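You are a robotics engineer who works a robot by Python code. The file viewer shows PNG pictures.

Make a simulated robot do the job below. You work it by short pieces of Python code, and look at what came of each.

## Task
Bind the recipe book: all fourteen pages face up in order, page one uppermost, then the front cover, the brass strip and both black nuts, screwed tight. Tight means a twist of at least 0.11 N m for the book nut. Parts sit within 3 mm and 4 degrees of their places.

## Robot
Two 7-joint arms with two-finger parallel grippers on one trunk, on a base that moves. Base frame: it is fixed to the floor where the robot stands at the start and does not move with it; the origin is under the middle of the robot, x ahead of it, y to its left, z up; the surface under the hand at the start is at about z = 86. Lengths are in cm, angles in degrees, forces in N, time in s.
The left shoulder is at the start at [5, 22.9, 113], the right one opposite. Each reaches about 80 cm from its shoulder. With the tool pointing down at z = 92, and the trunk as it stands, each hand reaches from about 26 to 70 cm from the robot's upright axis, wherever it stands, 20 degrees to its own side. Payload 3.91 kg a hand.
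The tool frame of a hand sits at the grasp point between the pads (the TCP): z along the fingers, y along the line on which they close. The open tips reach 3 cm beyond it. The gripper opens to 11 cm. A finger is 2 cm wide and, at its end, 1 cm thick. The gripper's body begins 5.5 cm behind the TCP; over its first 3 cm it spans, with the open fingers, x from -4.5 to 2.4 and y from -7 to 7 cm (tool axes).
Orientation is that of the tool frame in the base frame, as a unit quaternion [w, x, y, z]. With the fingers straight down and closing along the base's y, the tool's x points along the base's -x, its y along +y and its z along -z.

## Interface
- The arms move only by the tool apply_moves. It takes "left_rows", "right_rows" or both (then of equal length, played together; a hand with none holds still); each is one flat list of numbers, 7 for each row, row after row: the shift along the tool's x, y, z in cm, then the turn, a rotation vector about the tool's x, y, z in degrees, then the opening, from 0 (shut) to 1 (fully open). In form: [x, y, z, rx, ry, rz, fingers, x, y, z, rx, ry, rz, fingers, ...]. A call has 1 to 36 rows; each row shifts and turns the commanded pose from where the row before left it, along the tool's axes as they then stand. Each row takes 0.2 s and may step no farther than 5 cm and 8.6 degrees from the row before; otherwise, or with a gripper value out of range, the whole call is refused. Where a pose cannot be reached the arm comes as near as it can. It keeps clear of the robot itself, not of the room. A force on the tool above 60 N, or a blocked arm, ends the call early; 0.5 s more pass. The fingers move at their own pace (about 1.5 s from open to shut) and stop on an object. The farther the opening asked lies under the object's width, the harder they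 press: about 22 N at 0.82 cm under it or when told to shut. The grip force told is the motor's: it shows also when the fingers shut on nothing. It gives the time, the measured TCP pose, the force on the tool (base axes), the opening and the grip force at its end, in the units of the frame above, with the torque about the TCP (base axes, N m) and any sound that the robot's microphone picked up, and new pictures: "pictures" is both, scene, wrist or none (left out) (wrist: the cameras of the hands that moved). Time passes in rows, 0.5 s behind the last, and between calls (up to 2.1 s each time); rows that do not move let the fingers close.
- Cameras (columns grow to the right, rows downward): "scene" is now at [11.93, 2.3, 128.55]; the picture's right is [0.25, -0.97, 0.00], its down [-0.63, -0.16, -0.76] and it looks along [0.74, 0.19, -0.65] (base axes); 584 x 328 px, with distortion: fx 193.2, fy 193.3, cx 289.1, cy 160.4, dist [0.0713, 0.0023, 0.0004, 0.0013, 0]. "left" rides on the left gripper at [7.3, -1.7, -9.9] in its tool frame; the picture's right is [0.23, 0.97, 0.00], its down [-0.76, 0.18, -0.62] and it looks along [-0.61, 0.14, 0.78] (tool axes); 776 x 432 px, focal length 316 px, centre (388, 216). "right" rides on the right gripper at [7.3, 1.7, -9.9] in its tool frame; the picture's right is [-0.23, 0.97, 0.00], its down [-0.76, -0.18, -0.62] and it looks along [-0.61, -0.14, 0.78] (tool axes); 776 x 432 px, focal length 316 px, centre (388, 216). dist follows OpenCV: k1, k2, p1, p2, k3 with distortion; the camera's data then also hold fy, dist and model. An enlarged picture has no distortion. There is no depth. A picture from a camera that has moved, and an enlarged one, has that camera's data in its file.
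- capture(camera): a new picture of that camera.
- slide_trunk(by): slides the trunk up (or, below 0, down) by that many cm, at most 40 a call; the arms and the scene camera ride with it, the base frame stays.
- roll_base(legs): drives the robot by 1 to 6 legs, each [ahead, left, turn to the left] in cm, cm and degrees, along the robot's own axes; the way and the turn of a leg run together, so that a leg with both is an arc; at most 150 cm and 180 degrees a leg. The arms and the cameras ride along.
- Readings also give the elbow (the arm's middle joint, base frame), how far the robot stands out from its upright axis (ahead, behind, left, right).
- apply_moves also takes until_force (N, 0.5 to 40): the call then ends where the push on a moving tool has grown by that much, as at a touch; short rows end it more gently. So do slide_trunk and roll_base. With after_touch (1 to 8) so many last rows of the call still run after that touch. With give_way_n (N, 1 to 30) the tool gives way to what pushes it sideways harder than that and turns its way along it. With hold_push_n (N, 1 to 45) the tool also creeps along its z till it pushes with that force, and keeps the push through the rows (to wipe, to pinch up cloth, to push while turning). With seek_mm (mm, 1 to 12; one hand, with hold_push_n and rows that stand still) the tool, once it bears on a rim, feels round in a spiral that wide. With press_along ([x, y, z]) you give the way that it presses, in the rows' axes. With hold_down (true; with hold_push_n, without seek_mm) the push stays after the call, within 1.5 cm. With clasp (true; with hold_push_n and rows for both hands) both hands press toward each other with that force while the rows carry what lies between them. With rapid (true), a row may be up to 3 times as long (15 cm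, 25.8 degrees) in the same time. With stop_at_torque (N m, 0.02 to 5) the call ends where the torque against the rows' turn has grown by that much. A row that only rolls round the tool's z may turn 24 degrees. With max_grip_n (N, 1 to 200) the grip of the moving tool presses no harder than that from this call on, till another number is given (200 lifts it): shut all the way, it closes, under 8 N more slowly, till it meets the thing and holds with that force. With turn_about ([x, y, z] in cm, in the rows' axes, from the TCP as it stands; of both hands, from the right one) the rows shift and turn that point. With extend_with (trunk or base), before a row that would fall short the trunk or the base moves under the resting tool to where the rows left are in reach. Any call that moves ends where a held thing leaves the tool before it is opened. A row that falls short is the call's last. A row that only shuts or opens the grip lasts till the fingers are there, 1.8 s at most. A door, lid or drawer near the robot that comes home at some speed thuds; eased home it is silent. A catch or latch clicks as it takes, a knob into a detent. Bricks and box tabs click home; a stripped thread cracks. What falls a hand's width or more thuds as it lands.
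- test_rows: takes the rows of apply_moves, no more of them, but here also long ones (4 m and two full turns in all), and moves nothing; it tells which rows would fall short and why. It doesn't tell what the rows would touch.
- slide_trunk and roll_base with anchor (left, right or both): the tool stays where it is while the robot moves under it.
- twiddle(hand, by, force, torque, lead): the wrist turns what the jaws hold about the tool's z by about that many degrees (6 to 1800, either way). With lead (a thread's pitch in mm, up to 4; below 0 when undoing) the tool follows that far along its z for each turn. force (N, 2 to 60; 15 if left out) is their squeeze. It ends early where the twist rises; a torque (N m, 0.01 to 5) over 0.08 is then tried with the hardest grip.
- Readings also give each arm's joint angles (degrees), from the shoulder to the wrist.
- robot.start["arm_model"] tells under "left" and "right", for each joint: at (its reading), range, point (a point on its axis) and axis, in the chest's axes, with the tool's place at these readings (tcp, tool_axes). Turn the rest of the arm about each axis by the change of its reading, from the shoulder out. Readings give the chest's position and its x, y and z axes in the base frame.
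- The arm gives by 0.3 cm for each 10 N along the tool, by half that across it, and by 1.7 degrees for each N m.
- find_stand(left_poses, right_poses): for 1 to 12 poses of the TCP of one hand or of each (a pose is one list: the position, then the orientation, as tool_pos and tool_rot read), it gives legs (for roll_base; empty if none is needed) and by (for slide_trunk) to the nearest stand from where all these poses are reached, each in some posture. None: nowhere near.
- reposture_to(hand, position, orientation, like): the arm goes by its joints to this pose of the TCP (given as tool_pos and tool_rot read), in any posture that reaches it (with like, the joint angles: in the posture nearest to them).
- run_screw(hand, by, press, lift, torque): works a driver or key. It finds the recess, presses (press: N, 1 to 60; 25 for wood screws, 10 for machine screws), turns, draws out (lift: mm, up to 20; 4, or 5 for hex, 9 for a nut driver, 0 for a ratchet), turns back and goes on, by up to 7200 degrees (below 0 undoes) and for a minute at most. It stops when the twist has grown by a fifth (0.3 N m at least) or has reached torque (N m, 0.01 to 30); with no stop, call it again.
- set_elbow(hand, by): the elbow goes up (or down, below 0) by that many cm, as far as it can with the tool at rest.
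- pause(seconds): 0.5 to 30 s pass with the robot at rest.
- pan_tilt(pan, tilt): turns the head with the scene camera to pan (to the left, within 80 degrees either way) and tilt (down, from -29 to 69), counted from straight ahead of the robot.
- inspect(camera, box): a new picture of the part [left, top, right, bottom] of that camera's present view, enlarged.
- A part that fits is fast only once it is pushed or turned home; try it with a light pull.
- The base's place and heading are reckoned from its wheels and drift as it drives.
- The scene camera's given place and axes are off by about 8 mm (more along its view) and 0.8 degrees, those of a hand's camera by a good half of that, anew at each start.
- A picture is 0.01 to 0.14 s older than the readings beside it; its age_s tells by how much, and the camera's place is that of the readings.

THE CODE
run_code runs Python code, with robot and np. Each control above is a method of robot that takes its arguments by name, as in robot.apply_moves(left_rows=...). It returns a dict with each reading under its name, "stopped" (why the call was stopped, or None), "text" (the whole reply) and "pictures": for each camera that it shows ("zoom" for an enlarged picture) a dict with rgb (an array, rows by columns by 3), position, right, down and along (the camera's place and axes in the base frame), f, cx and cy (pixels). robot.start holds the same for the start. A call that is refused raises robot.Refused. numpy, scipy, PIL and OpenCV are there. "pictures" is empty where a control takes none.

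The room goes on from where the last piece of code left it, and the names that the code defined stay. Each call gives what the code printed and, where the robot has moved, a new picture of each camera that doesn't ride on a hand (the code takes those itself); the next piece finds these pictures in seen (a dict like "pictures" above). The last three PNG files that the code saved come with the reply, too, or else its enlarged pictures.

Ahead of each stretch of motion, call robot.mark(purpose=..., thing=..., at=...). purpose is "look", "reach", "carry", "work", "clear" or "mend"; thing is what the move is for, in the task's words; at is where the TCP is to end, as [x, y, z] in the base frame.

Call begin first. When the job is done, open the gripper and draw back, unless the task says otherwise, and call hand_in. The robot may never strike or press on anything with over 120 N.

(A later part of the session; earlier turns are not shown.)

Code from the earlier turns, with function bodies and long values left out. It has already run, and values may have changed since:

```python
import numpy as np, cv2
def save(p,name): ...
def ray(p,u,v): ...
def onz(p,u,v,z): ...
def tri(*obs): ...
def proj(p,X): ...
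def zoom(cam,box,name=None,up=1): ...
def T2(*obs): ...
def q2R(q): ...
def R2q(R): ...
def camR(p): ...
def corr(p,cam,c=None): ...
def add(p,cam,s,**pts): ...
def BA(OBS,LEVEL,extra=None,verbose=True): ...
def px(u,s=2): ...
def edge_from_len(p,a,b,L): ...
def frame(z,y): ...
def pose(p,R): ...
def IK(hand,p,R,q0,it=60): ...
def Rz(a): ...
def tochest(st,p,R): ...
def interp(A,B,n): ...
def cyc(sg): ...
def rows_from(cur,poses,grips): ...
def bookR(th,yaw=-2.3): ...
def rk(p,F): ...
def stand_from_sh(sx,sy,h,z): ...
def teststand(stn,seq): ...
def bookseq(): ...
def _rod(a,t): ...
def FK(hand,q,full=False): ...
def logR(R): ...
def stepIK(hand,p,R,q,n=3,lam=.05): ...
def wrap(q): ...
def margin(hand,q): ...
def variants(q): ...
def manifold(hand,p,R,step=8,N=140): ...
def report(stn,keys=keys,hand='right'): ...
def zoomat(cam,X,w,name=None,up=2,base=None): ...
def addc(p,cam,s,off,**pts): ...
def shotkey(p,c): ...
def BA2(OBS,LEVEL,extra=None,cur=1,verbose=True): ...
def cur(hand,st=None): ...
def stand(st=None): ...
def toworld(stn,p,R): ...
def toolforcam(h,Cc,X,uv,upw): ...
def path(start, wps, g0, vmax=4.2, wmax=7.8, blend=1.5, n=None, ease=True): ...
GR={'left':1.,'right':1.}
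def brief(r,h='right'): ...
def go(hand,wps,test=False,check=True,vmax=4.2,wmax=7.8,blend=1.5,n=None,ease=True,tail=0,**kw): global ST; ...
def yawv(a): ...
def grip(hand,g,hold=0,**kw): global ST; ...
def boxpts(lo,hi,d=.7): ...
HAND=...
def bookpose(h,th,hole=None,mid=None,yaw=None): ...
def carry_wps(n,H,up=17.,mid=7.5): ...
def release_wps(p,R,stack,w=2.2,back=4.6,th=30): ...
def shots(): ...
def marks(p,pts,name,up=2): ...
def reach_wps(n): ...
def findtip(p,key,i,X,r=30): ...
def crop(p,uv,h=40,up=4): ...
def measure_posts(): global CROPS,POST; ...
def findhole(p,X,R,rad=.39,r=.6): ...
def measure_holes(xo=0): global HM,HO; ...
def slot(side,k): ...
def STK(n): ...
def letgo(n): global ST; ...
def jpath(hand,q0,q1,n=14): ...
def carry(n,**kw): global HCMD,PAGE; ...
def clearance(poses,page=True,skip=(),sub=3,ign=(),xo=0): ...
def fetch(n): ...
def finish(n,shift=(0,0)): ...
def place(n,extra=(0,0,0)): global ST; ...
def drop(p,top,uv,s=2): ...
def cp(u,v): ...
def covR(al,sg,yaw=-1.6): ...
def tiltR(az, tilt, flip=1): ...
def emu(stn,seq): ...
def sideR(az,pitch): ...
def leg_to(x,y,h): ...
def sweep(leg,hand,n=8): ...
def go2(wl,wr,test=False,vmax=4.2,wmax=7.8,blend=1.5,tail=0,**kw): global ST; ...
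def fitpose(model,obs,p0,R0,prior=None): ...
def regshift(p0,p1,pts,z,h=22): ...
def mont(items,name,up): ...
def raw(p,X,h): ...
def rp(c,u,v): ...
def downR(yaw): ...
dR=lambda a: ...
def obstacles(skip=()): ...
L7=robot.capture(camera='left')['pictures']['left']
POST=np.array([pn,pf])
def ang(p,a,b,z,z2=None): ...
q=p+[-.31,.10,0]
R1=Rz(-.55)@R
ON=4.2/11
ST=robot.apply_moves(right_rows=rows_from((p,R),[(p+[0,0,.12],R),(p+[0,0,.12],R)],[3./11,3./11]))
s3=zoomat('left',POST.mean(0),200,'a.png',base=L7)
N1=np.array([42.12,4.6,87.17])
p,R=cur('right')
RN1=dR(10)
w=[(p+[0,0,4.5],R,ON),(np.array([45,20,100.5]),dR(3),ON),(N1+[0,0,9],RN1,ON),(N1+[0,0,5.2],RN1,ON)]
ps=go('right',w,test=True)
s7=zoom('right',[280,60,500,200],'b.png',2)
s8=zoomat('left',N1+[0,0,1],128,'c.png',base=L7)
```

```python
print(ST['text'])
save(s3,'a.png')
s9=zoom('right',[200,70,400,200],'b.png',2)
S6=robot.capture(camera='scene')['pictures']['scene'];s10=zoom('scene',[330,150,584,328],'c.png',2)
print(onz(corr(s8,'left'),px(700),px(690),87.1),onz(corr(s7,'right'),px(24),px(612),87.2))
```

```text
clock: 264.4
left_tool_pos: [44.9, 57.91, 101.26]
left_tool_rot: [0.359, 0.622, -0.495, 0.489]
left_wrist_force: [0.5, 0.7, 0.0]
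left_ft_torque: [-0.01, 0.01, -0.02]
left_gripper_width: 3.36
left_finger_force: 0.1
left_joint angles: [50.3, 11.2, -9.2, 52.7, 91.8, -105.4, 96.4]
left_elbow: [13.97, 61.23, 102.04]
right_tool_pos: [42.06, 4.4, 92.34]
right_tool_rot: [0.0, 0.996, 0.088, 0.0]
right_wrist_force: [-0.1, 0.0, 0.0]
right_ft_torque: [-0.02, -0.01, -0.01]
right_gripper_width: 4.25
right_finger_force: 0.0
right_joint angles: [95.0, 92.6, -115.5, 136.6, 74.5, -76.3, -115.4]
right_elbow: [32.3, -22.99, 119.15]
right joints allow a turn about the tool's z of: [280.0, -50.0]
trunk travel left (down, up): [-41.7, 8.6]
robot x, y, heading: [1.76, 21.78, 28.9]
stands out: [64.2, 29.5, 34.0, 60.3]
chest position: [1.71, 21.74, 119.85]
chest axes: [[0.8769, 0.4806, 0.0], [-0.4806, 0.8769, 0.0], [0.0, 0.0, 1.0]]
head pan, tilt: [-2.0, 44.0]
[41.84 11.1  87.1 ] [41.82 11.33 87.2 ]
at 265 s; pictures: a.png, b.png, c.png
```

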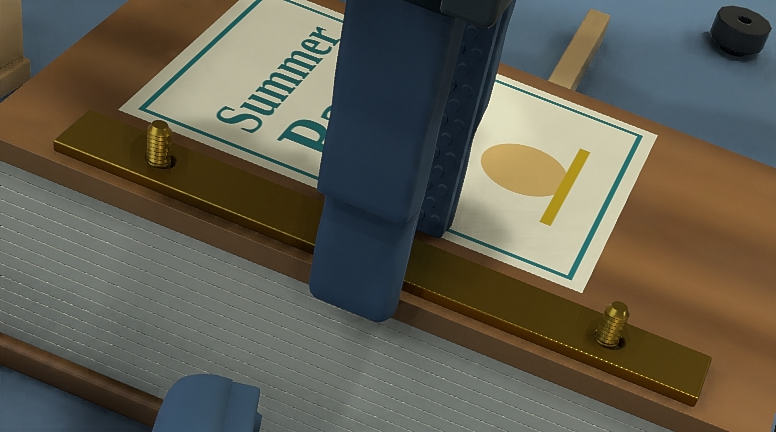

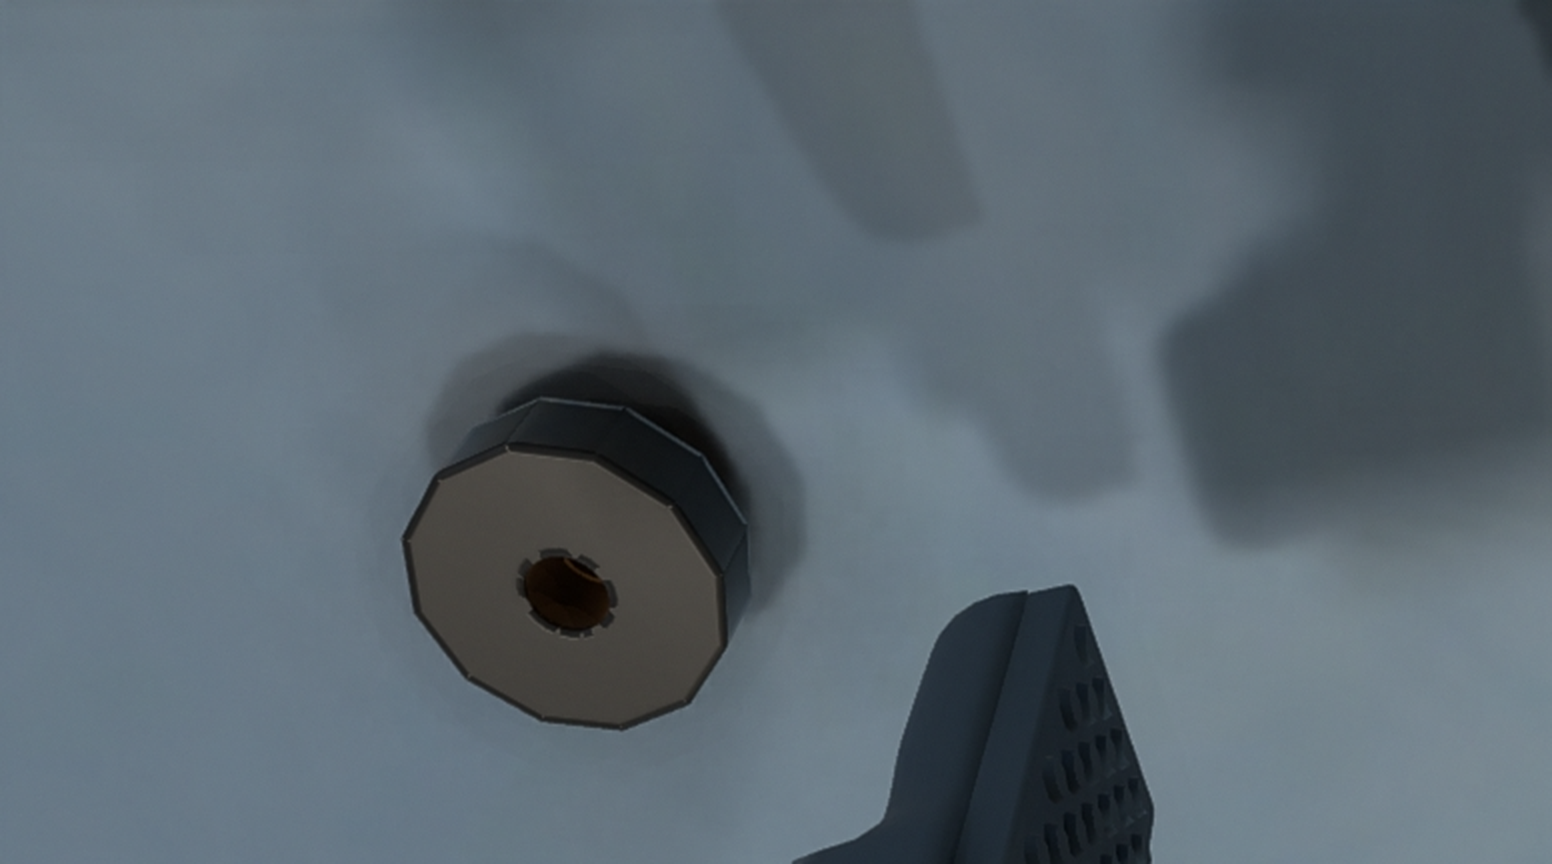

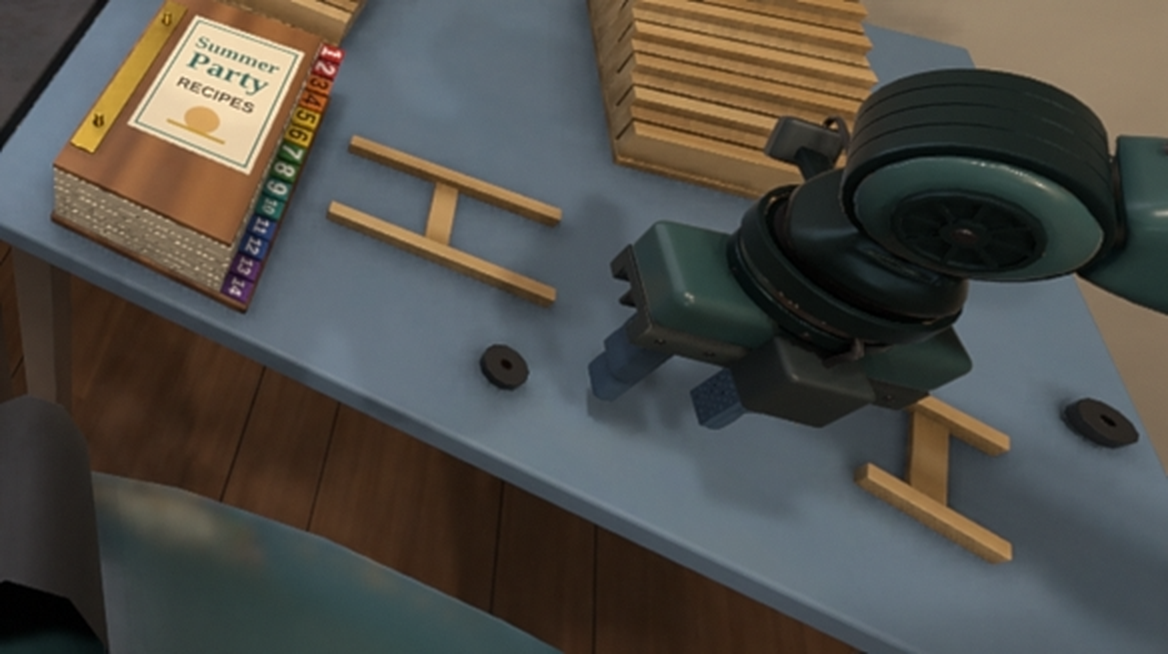

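```python
def nutfit(c,verts,z):
    V=np.array([onz(c,px(u),px(v),z) for u,v in verts]);m=V.mean(0);a=np.arctan2(*(V-m)[:,[1,0]].T)
    ph=np.degrees(np.angle(np.exp(12j*a).mean())/12);return m,np.linalg.norm(V-m,axis=1).mean(),ph
c9=corr(s9,'right')
x,r=T2((c9,567,592,2),(corr(s8,'left'),700,690,2));print(x,r)
m,rad,phs=nutfit(c9,[(508,444),(597,456),(674,503),(724,574),(727,648),(688,706),(622,730),(543,720),(467,679),(414,612),(403,540),(437,477)],87.2);print(m,rad,phs)
yaw=(phs+15)%30;yaw=yaw if yaw<25 else yaw-30;print(yaw)
RN1=dR(yaw);p,R=cur('right');N1=m
robot.mark(purpose='mend',thing='black nut',at=[float(m[0]),float(m[1]),89.45])
go('right',[(np.array([m[0],m[1]-.6,92.2]),RN1,ON),(np.array([m[0],m[1],91.0]),RN1,ON)],vmax=2.5,blend=1,tail=1)
s7=zoom('right',[290,90,490,210],'b.png',2)
s8=zoomat('left',N1+[0,0,1],128,'c.png',base=L7)
```

```text
[41.84 11.31 87.19] [0.01, 0.01]
[41.81 11.31 87.2 ] 1.274329929527274 4.564719890836255
19.564719890836255
right t 266.1 pos [41.92, 11.5, 91.15] F [0.3, 0.1, 0.1] T [0.0, 0.0, 0.02] w 4.25 ff 0.0 q [  94.   74. -117.  134.   74.  -72. -109.] cz 119.91 stopped None
   > right joints allow a turn about the tool's z of: [280.0, -60.0]
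at 266 s; pictures: scene, b.png, c.png
```

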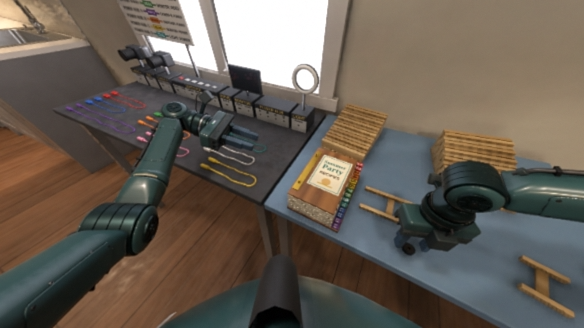

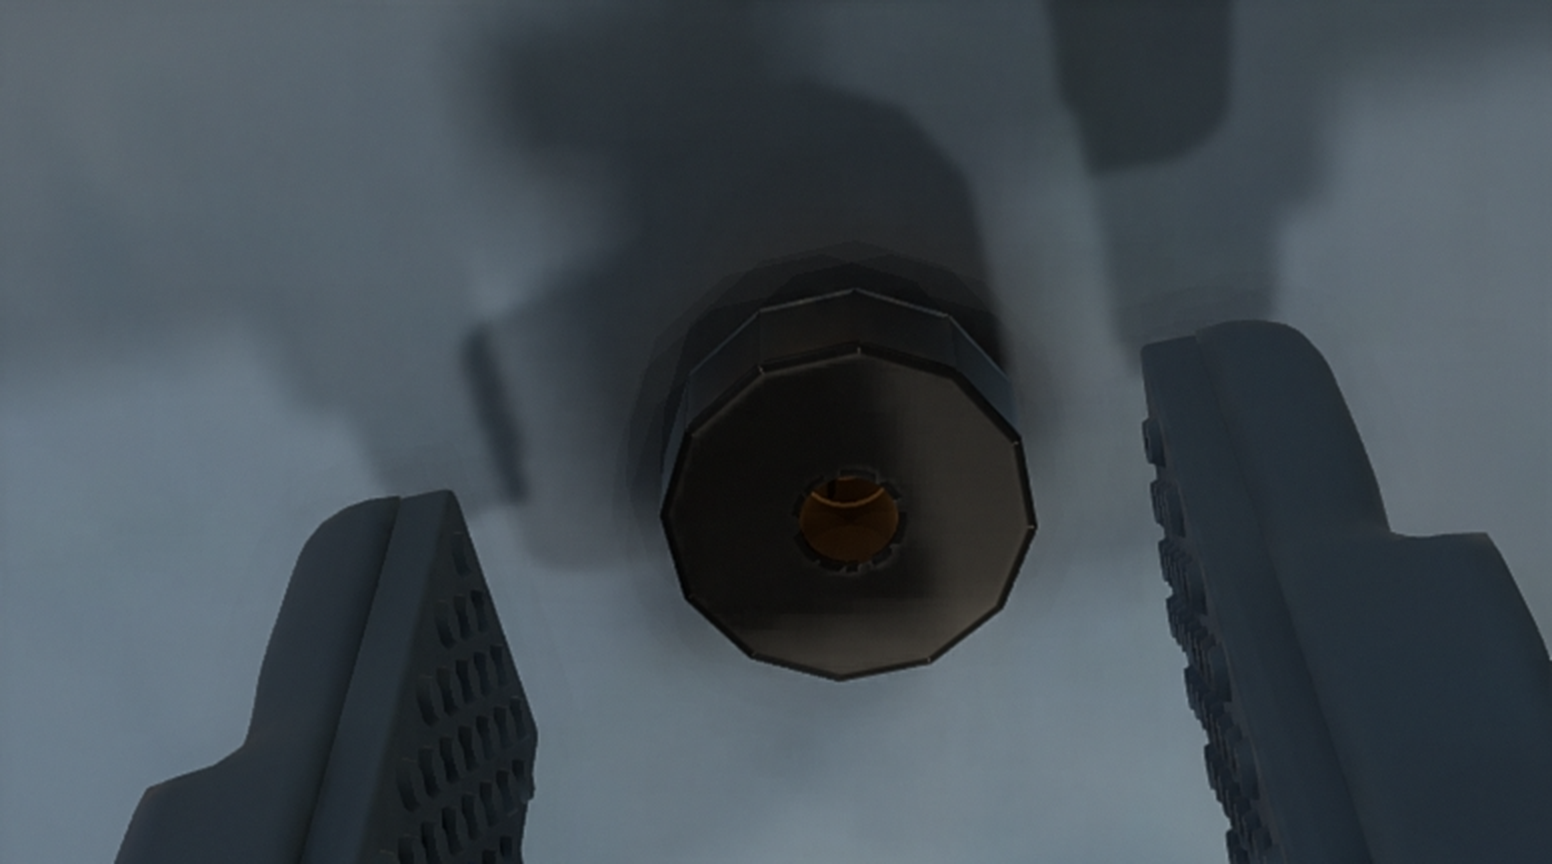

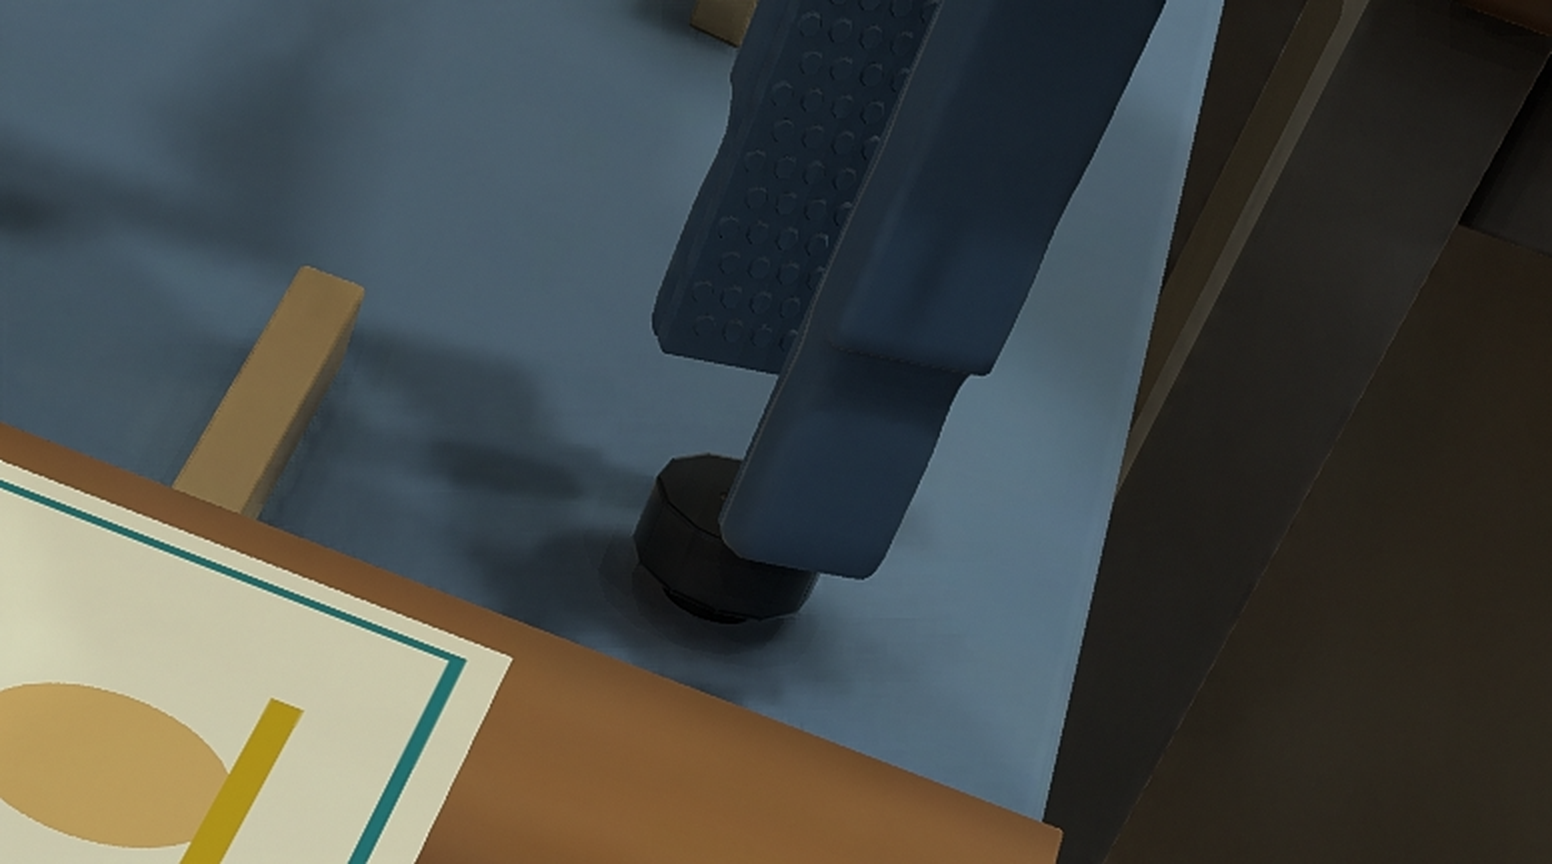

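```python
p,R=cur('right'); print(p,R)
c=robot.capture(camera='right'); pic=c['pictures']['right']
print({k:v for k,v in pic.items() if k!='rgb'})
from PIL import Image
Image.fromarray(pic['rgb']).save('r0.png')
import inspect as _i
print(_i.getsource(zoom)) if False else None
print(N1, RN1, ON)
try:
    print(proj(corr(pic,'right'),np.array([41.81,11.31,87.2])))
except Exception as e: print(e)
z=zoomat('right',np.array([41.81,11.31,87.2]),200,'r1.png',base=pic)
print({k:v for k,v in z.items() if k!='rgb'})
```

```text
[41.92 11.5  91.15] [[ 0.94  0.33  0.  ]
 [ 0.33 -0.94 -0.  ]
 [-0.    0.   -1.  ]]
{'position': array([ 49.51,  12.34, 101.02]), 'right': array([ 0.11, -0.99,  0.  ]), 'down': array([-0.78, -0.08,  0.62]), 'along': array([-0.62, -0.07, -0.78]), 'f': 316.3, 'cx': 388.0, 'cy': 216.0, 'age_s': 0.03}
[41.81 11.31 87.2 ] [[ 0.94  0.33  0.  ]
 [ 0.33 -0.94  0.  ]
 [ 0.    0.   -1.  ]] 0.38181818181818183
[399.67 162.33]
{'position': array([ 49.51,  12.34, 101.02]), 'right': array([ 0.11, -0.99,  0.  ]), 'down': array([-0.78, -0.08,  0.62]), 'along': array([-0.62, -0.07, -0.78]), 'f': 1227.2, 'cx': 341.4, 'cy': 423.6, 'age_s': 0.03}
at 266 s; pictures: r0.png, r1.png
```

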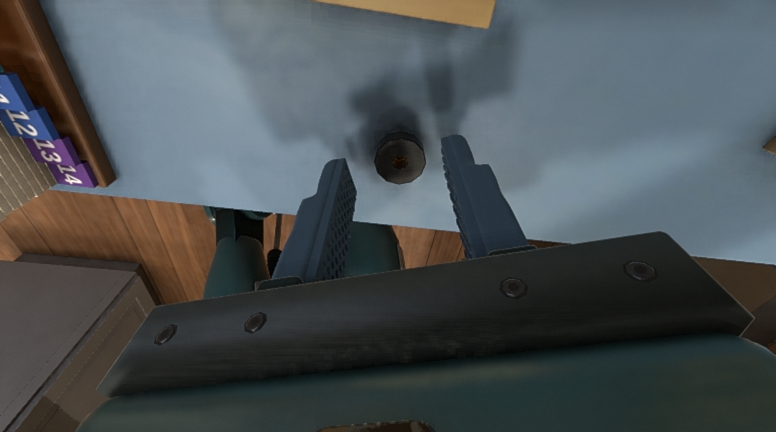

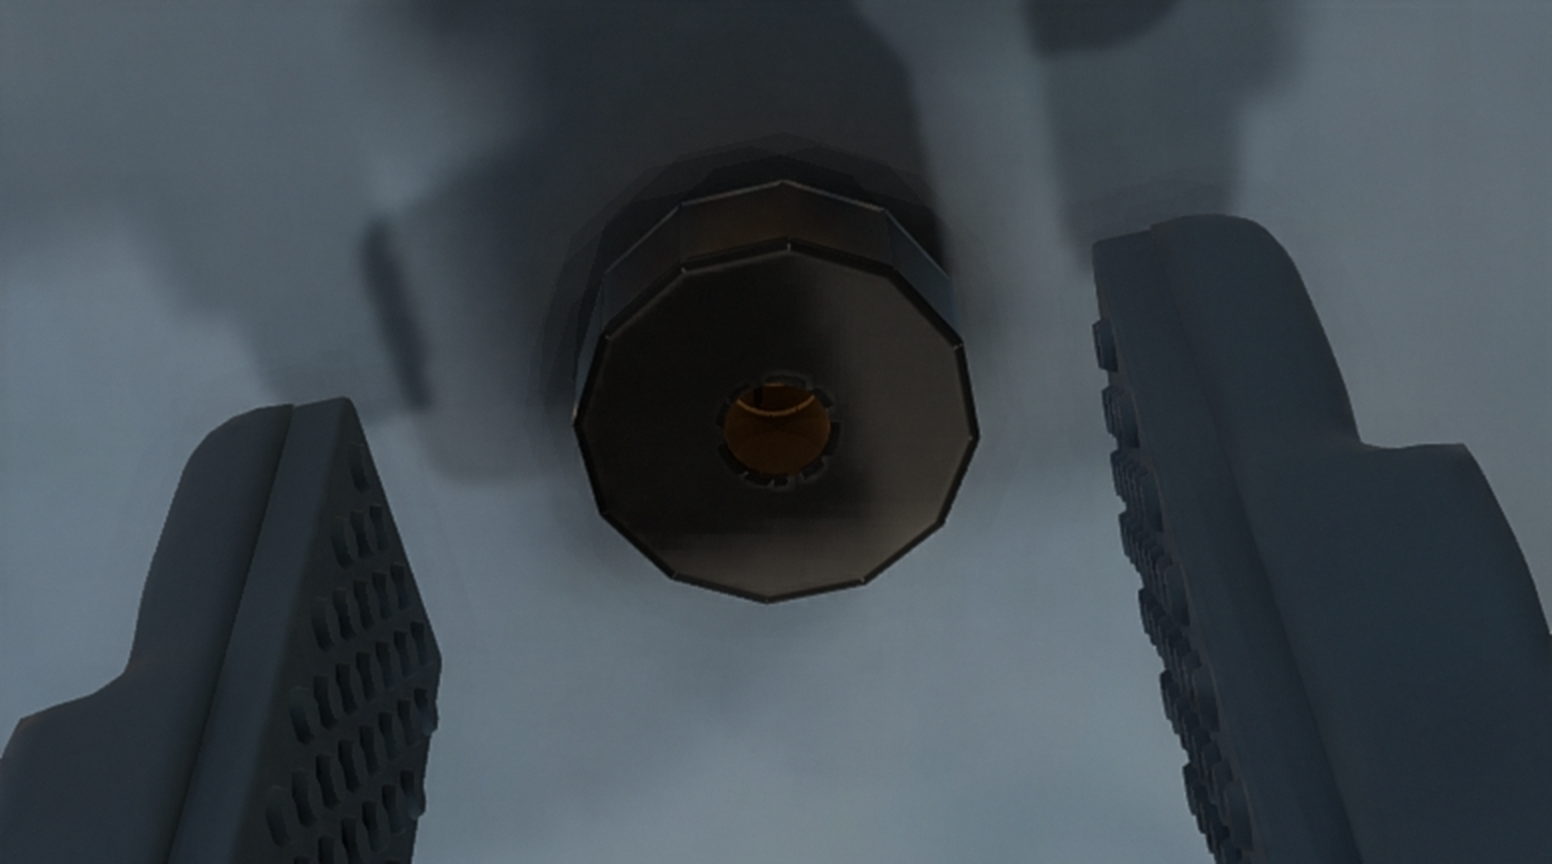

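```python
robot.mark(purpose='reach',thing='first black nut',at=[41.81,11.31,89.45])
go('right',[(np.array([41.81,11.31,89.45]),RN1,ON)],tail=1)
pic=robot.capture(camera='right')['pictures']['right']
z=zoomat('right',np.array([41.81,11.31,87.2]),240,'r1.png',base=pic)
p,R=cur('right')
for d in (2.2,3.0):
    print(d,proj(corr(z,'right'),p+R[:,2]*d)*2)
print(proj(corr(z,'right'),N1)*2)
```

```text
right t 267.0 pos [41.76, 11.37, 89.28] F [-0.9, -0.3, 0.7] T [0.03, 0.01, -0.01] w 4.25 ff 0.0 q [  91.   74. -118.  133.   71.  -70. -108.] cz 119.91 stopped None
   > right joints allow a turn about the tool's z of: [280.0, -60.0]
2.2 [765.46 429.62]
3.0 [764.5  371.81]
[773.93 433.63]
at 267 s; pictures: scene, r1.png
```

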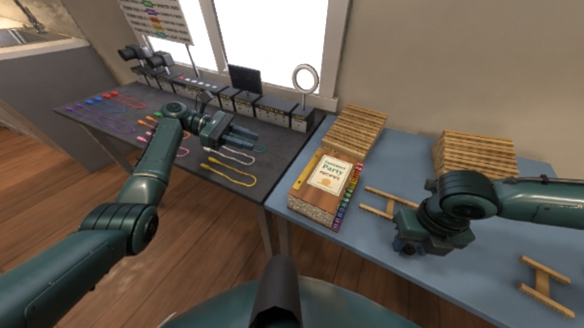

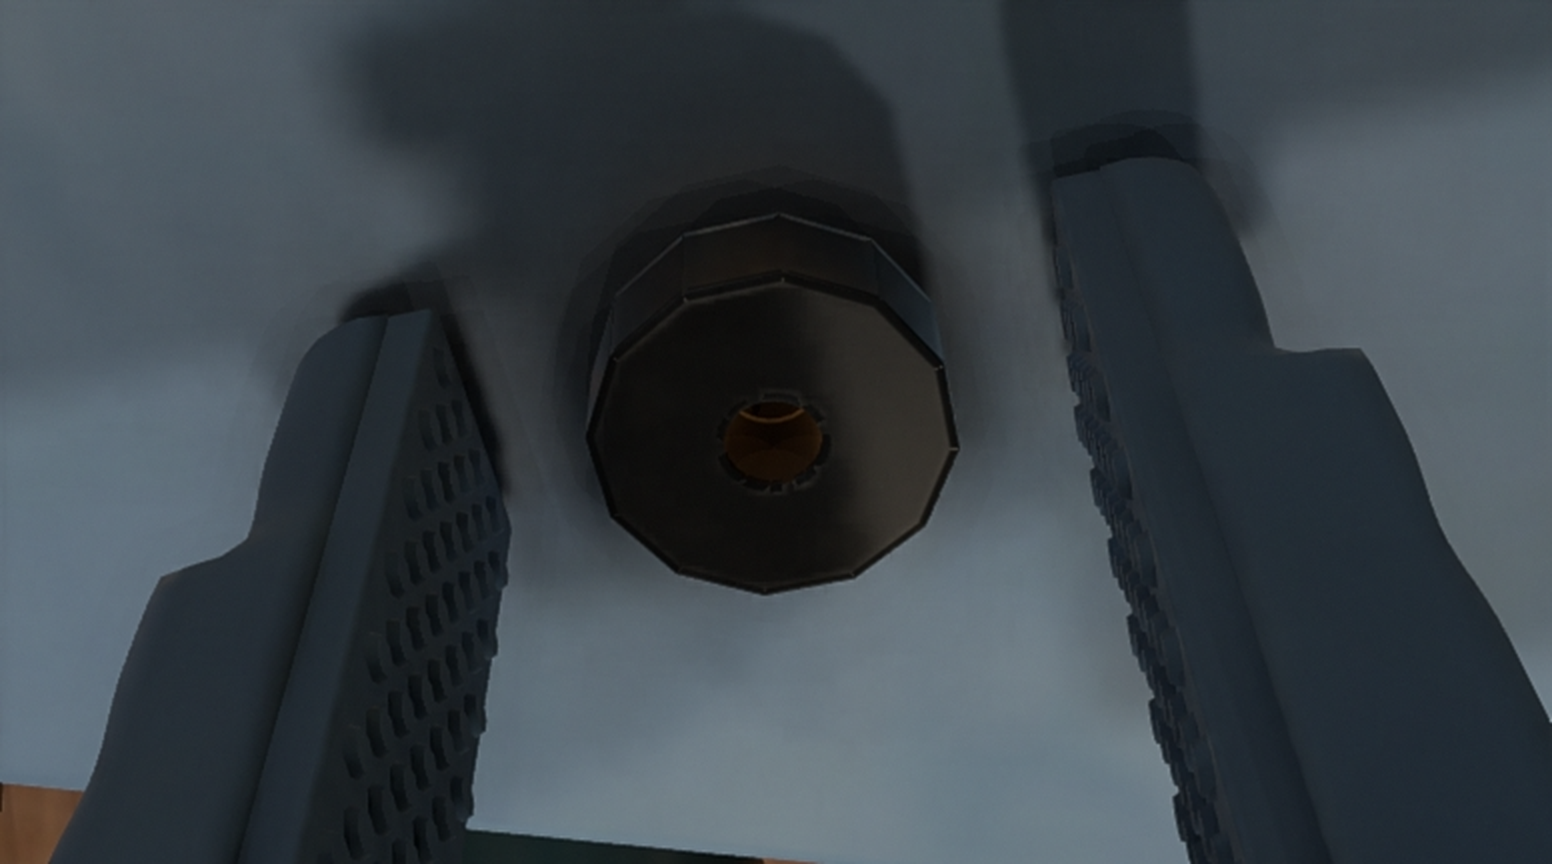

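```python
robot.mark(purpose='reach',thing='first black nut',at=[41.76,11.37,89.3])
grip('right',0.)
pic=robot.capture(camera='right')['pictures']['right']
zg=zoomat('right',np.array([41.81,11.31,87.2]),240,'r1.png',base=pic)
PG=cur('right')
p,R=PG
for d in (2.08,3.0):
    print(d,proj(corr(zg,'right'),p+R[:,2]*d)*2)
```

```text
right t 267.7 pos [41.75, 11.35, 89.28] F [0.3, 0.2, -0.5] T [-0.03, -0.01, 0.02] w 2.41 ff 22.1 q [  91.   74. -118.  133.   71.  -70. -108.] cz 119.91 stopped None
   > right joints allow a turn about the tool's z of: [280.0, -60.0]
2.08 [771.65 439.02]
3.0 [770.54 372.08]
at 268 s; pictures: scene, r1.png
```

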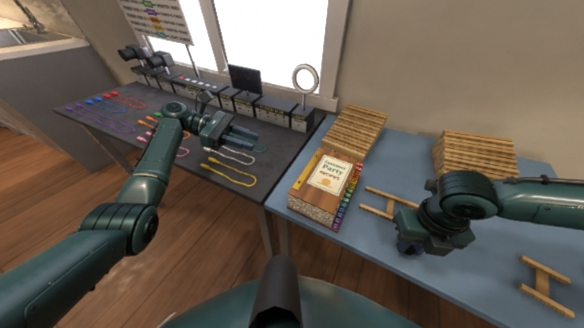

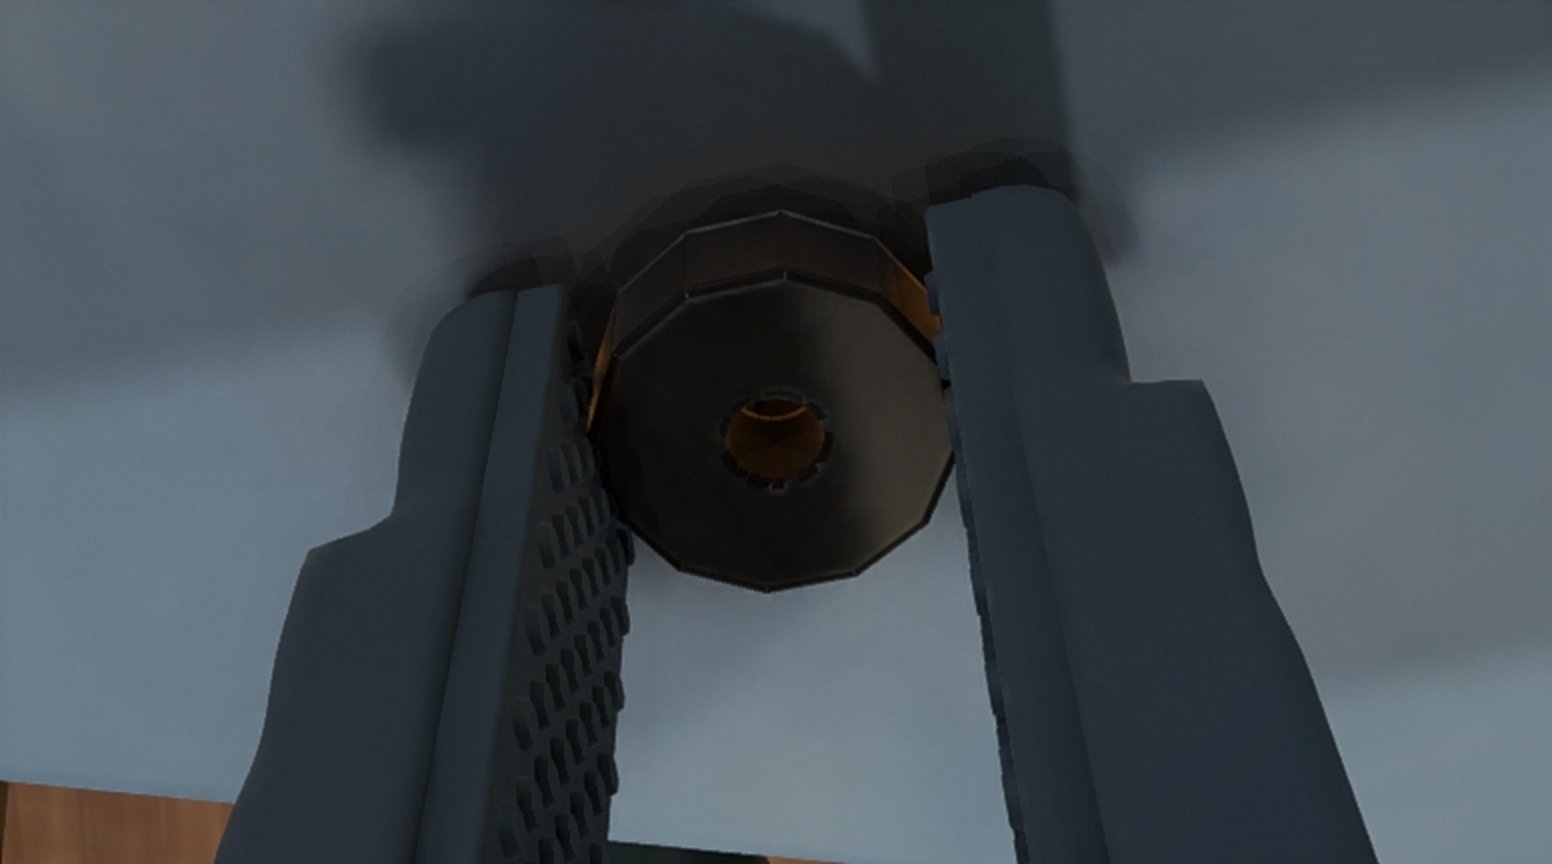

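```python
print(POST)
for k in (0,1):
    P=np.array(POST[k]) if not isinstance(POST,dict) else np.array(list(POST.values())[k])
    for yaw in (60,40,20,0,-30,-60,-90,-120,-150):
        print(k,yaw,clearance([(np.array([P[0],P[1],96.4]),dR(yaw))],page=False))
```

```text
[[43.53 40.12 94.11]
 [55.49 39.68 94.13]]
0 60 {}
0 40 {}
0 20 {}
0 0 {}
0 -30 {}
0 -60 {}
0 -90 {}
0 -120 {}
0 -150 {}
1 60 {}
1 40 {}
1 20 {}
1 0 {}
1 -30 {}
1 -60 {}
1 -90 {}
1 -120 {}
1 -150 {}
at 268 s; pictures: none, as the robot has not moved
```

```python
print(HAND.min(0),HAND.max(0))
for k in (0,1):
    P=POST[k]
    print(k,clearance([(np.array([P[0],P[1],96.4]),dR(y)) for y in range(80,-181,-10)],page=False))
O=obstacles(())
for k,v in O.items(): print(k,v.min(0),v.max(0))
for k in (0,1):
    P=POST[k]
    wps=[(np.array([41.9,12.5,96.]),RN1,0.),(np.array([P[0]-1,P[1]-9,100.6]),dR(30),0.),(np.array([P[0],P[1],98.9]),dR(30),0.)]
    ps=go('right',wps,test=True)
    print(clearance([cur('right')]+ps,page=False))
```

```text
[ -4.5  -6.  -24. ] [10.  6.  3.]
0 {('hand', 'posts'): (0.2, 0.3), ('hand', 'stack'): (0.2, 0.3)}
1 {('hand', 'posts'): (0.2, 0.3), ('hand', 'stack'): (0.2, 0.3)}
rackL [66.4  23.49 86.  ] [89.56 42.45 95.13]
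rackR [ 63.48 -11.36  85.97] [85.82  6.45 95.1 ]
posts [43.53 39.68 93.11] [55.49 40.12 94.13]
stack [38.6 26.3 86.5] [60.2 41.4 93.2]
table [ 36.6 -23.   83. ] [66.   48.   86.05]
10 every row is in reach
{('hand', 'table'): (0.9, 0.3), ('hand', 'stack'): (2.5, 5.0), ('hand', 'posts'): (1.8, 10.0)}
11 every row is in reach
{('hand', 'table'): (0.9, 0.3), ('hand', 'stack'): (2.6, 5.6), ('hand', 'posts'): (1.8, 11.0)}
at 268 s; pictures: scene
```

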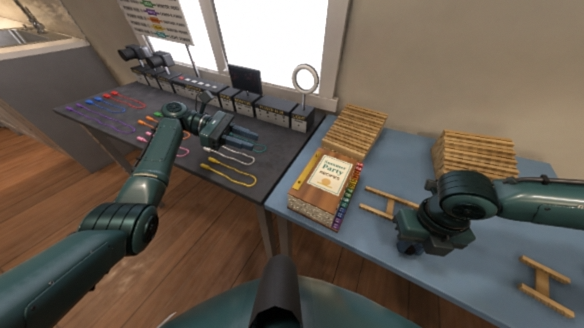

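```python
P=POST[1]
robot.mark(purpose='carry',thing='first black nut',at=[float(P[0]),float(P[1]),97.4])
wps=[(np.array([41.9,12.5,96.]),RN1,0.),(np.array([P[0]-2,P[1]-8,100.4]),RN1,0.),(np.array([P[0],P[1],98.6]),RN1,0.)]
go('right',wps,tail=2)
pr=robot.capture(camera='right')['pictures']['right']
a1=zoomat('right',P+[0,0,.6],240,'r1.png',base=pr)
pl=robot.capture(camera='left')['pictures']['left']
b1=zoomat('left',P+[0,0,1.],130,'l1.png',base=pl)
p,R=cur('right')
for nm,zz,cam in (('r',a1,'right'),('l',b1,'left')):
    print(nm,'post',proj(corr(zz,cam),P)*2,'axis',[np.round(proj(corr(zz,cam),p+R[:,2]*d)*2) for d in (2.08,3.15,4.4)])
```

```text
right t 270.5 pos [55.5, 39.57, 99.1] F [0.2, 0.5, 0.6] T [-0.02, 0.01, 0.0] w 2.4 ff 22.2 q [  97.   19. -105.   70.  101.  -80. -122.] cz 119.41 stopped None
   > right joints allow a turn about the tool's z of: [300.0, -50.0]
r post [773.19 398.08] axis [array([785., 585.]), array([784., 509.]), array([783., 431.])]
l post [768.8  558.98] axis [array([789., 176.]), array([782., 323.]), array([775., 484.])]
at 270 s; pictures: scene, r1.png, l1.png
```

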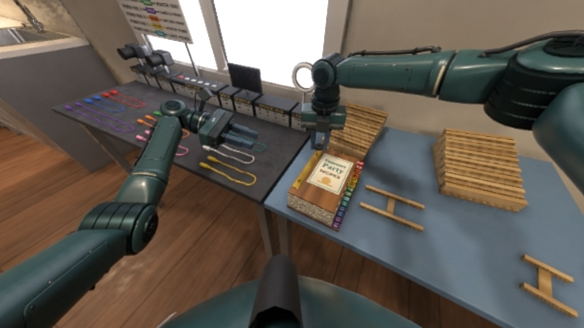

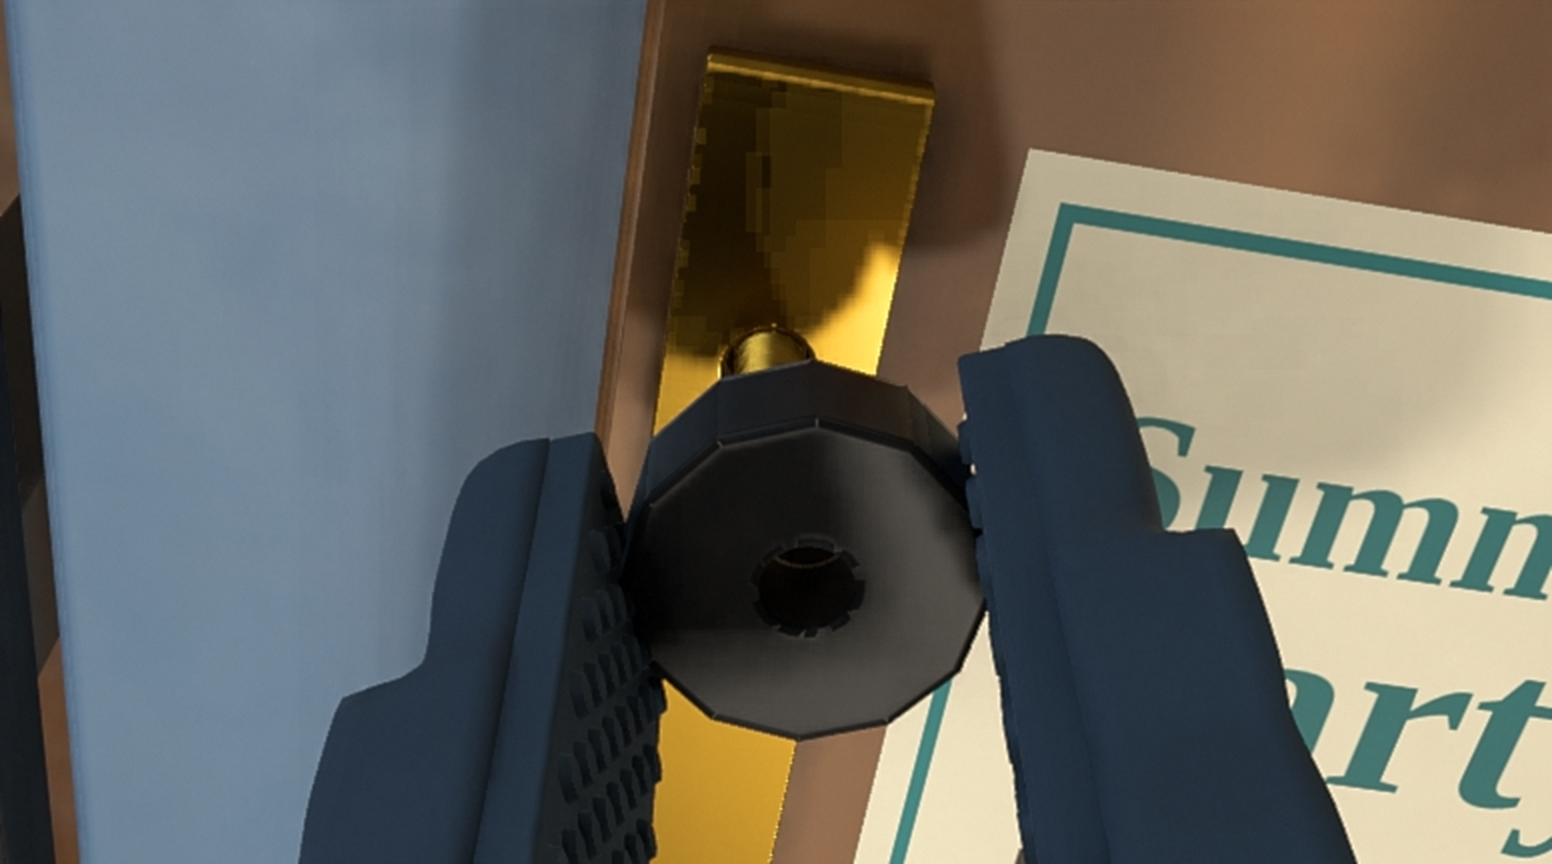

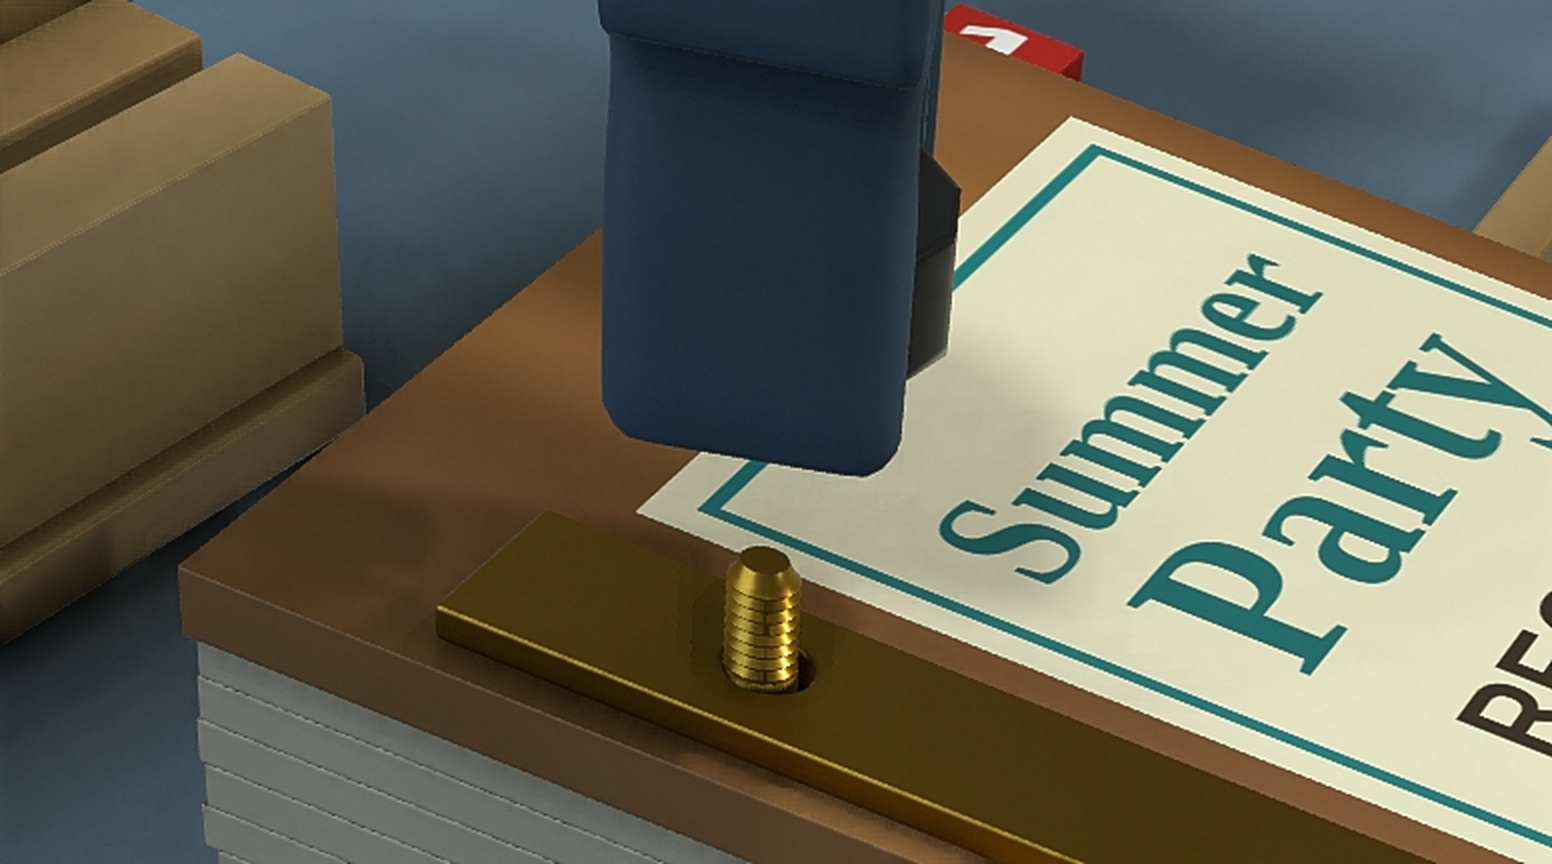

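```python
c=robot.capture(camera='right'); print(c['text'])
print(c.keys())
pr=c['pictures']['right']
print(a1['position'],pr['position'])
```

```text
taken
dict_keys(['stopped', 'text', 'taken', 'pictures'])
[ 63.09  40.21 109.2 ] [ 63.09  40.21 109.2 ]
at 270 s; pictures: none, as the robot has not moved
```

```python
ST=robot.pause(seconds=0.5); brief(ST,'right'); print(ST['text'])
p,R=cur('right'); print(R, np.degrees(logR(RN1.T@R)))
pr=robot.capture(camera='right')['pictures']['right']; print(pr['position'], R.T@(pr['position']-p))
```

```text
right t 271.0 pos [55.5, 39.56, 99.1] F [-0.5, 0.9, 0.2] T [0.01, -0.02, 0.02] w 2.4 ff 21.7 q [  97.   19. -105.   70.  101.  -80. -122.] cz 119.42 stopped None
clock: 271.0
left_tool_pos: [45.03, 57.84, 101.15]
left_tool_rot: [0.358, 0.623, -0.494, 0.49]
left_wrist_force: [-0.1, 1.4, 0.0]
left_mean force: [0.12, -0.09, 0.0]
left_ft_torque: [0.0, -0.01, -0.01]
left_gripper_width: 3.36
left_finger_force: 0.1
left_joint angles: [50.4, 11.2, -9.1, 53.1, 91.9, -105.5, 96.9]
left_elbow: [14.17, 60.88, 101.34]
right_tool_pos: [55.5, 39.56, 99.1]
right_tool_rot: [-0.002, 0.985, 0.172, 0.001]
right_wrist_force: [-0.5, 0.9, 0.2]
right_mean force: [-0.26, 0.16, -0.11]
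right_ft_torque: [0.01, -0.02, 0.02]
right_gripper_width: 2.4
right_finger_force: 21.7
right_joint angles: [97.3, 19.4, -105.2, 70.3, 100.9, -80.2, -121.9]
right_elbow: [47.33, 10.77, 122.68]
trunk travel left (down, up): [-41.7, 8.6]
robot x, y, heading: [1.76, 21.77, 28.9]
stands out: [65.4, 29.5, 34.1, 38.4]
chest position: [1.81, 21.59, 119.42]
chest axes: [[0.8769, 0.4806, 0.0], [-0.4806, 0.8769, 0.0], [0.0, 0.0, 1.0]]
head pan, tilt: [-2.0, 44.0]
[[ 0.94  0.34  0.  ]
 [ 0.34 -0.94  0.  ]
 [ 0.   -0.   -1.  ]] [ 0.21  0.15 -0.25]
[ 63.09  40.21 109.19] [  7.39   1.92 -10.08]
at 271 s; pictures: scene
```

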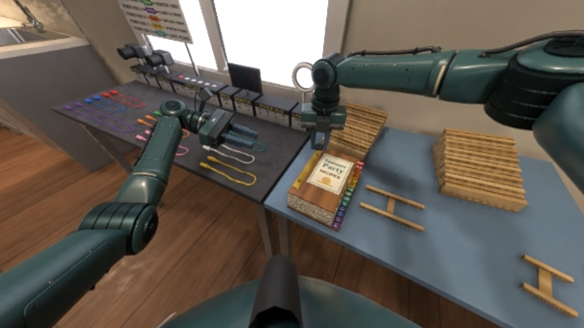

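```python
czg=corr(zg,'right'); Xg=onz(czg,px(775),px(438),87.2); dist=np.linalg.norm(Xg-czg['position']); print(Xg,dist)
ca=corr(a1,'right'); o,d=ray(ca,px(808),px(587)); Xn=o+d/np.linalg.norm(d)*dist; print('nut top centre',Xn)
cb=corr(b1,'left')
print('tip from left at z94.13',onz(cb,px(765),px(560),94.13))
for z in (93.25,93.4): print('stud foot from right',z,onz(ca,px(768),px(362),z))
# finger in the left picture against nut axis
for dz in (0,-.8,-1.1,-3): print(dz,proj(cb,Xn+[0,0,dz])*2)
pr=robot.capture(camera='right')['pictures']['right']
a2=zoomat('right',P+[0,0,-.3],130,'r1.png',base=pr)
ps_=robot.capture(camera='scene')['pictures']['scene']
c2=zoomat('scene',P+[0,0,1.],97,'s1.png',base=ps_)
print(proj(corr(c2,'scene'),P)*2,proj(corr(c2,'scene'),Xn)*2)
```

```text
[41.77 11.32 87.2 ] 13.965482125034878
nut top centre [55.62 39.44 97.2 ]
tip from left at z94.13 [55.51 39.71 94.13]
stud foot from right 93.25 [55.39 39.72 93.25]
stud foot from right 93.4 [55.46 39.72 93.4 ]
0 [783.52 137.11]
-0.8 [778.7  248.65]
-1.1 [776.95 289.17]
-3 [766.52 530.66]
[584.39 358.45] [605.99 266.18]
at 271 s; pictures: r1.png, s1.png
```

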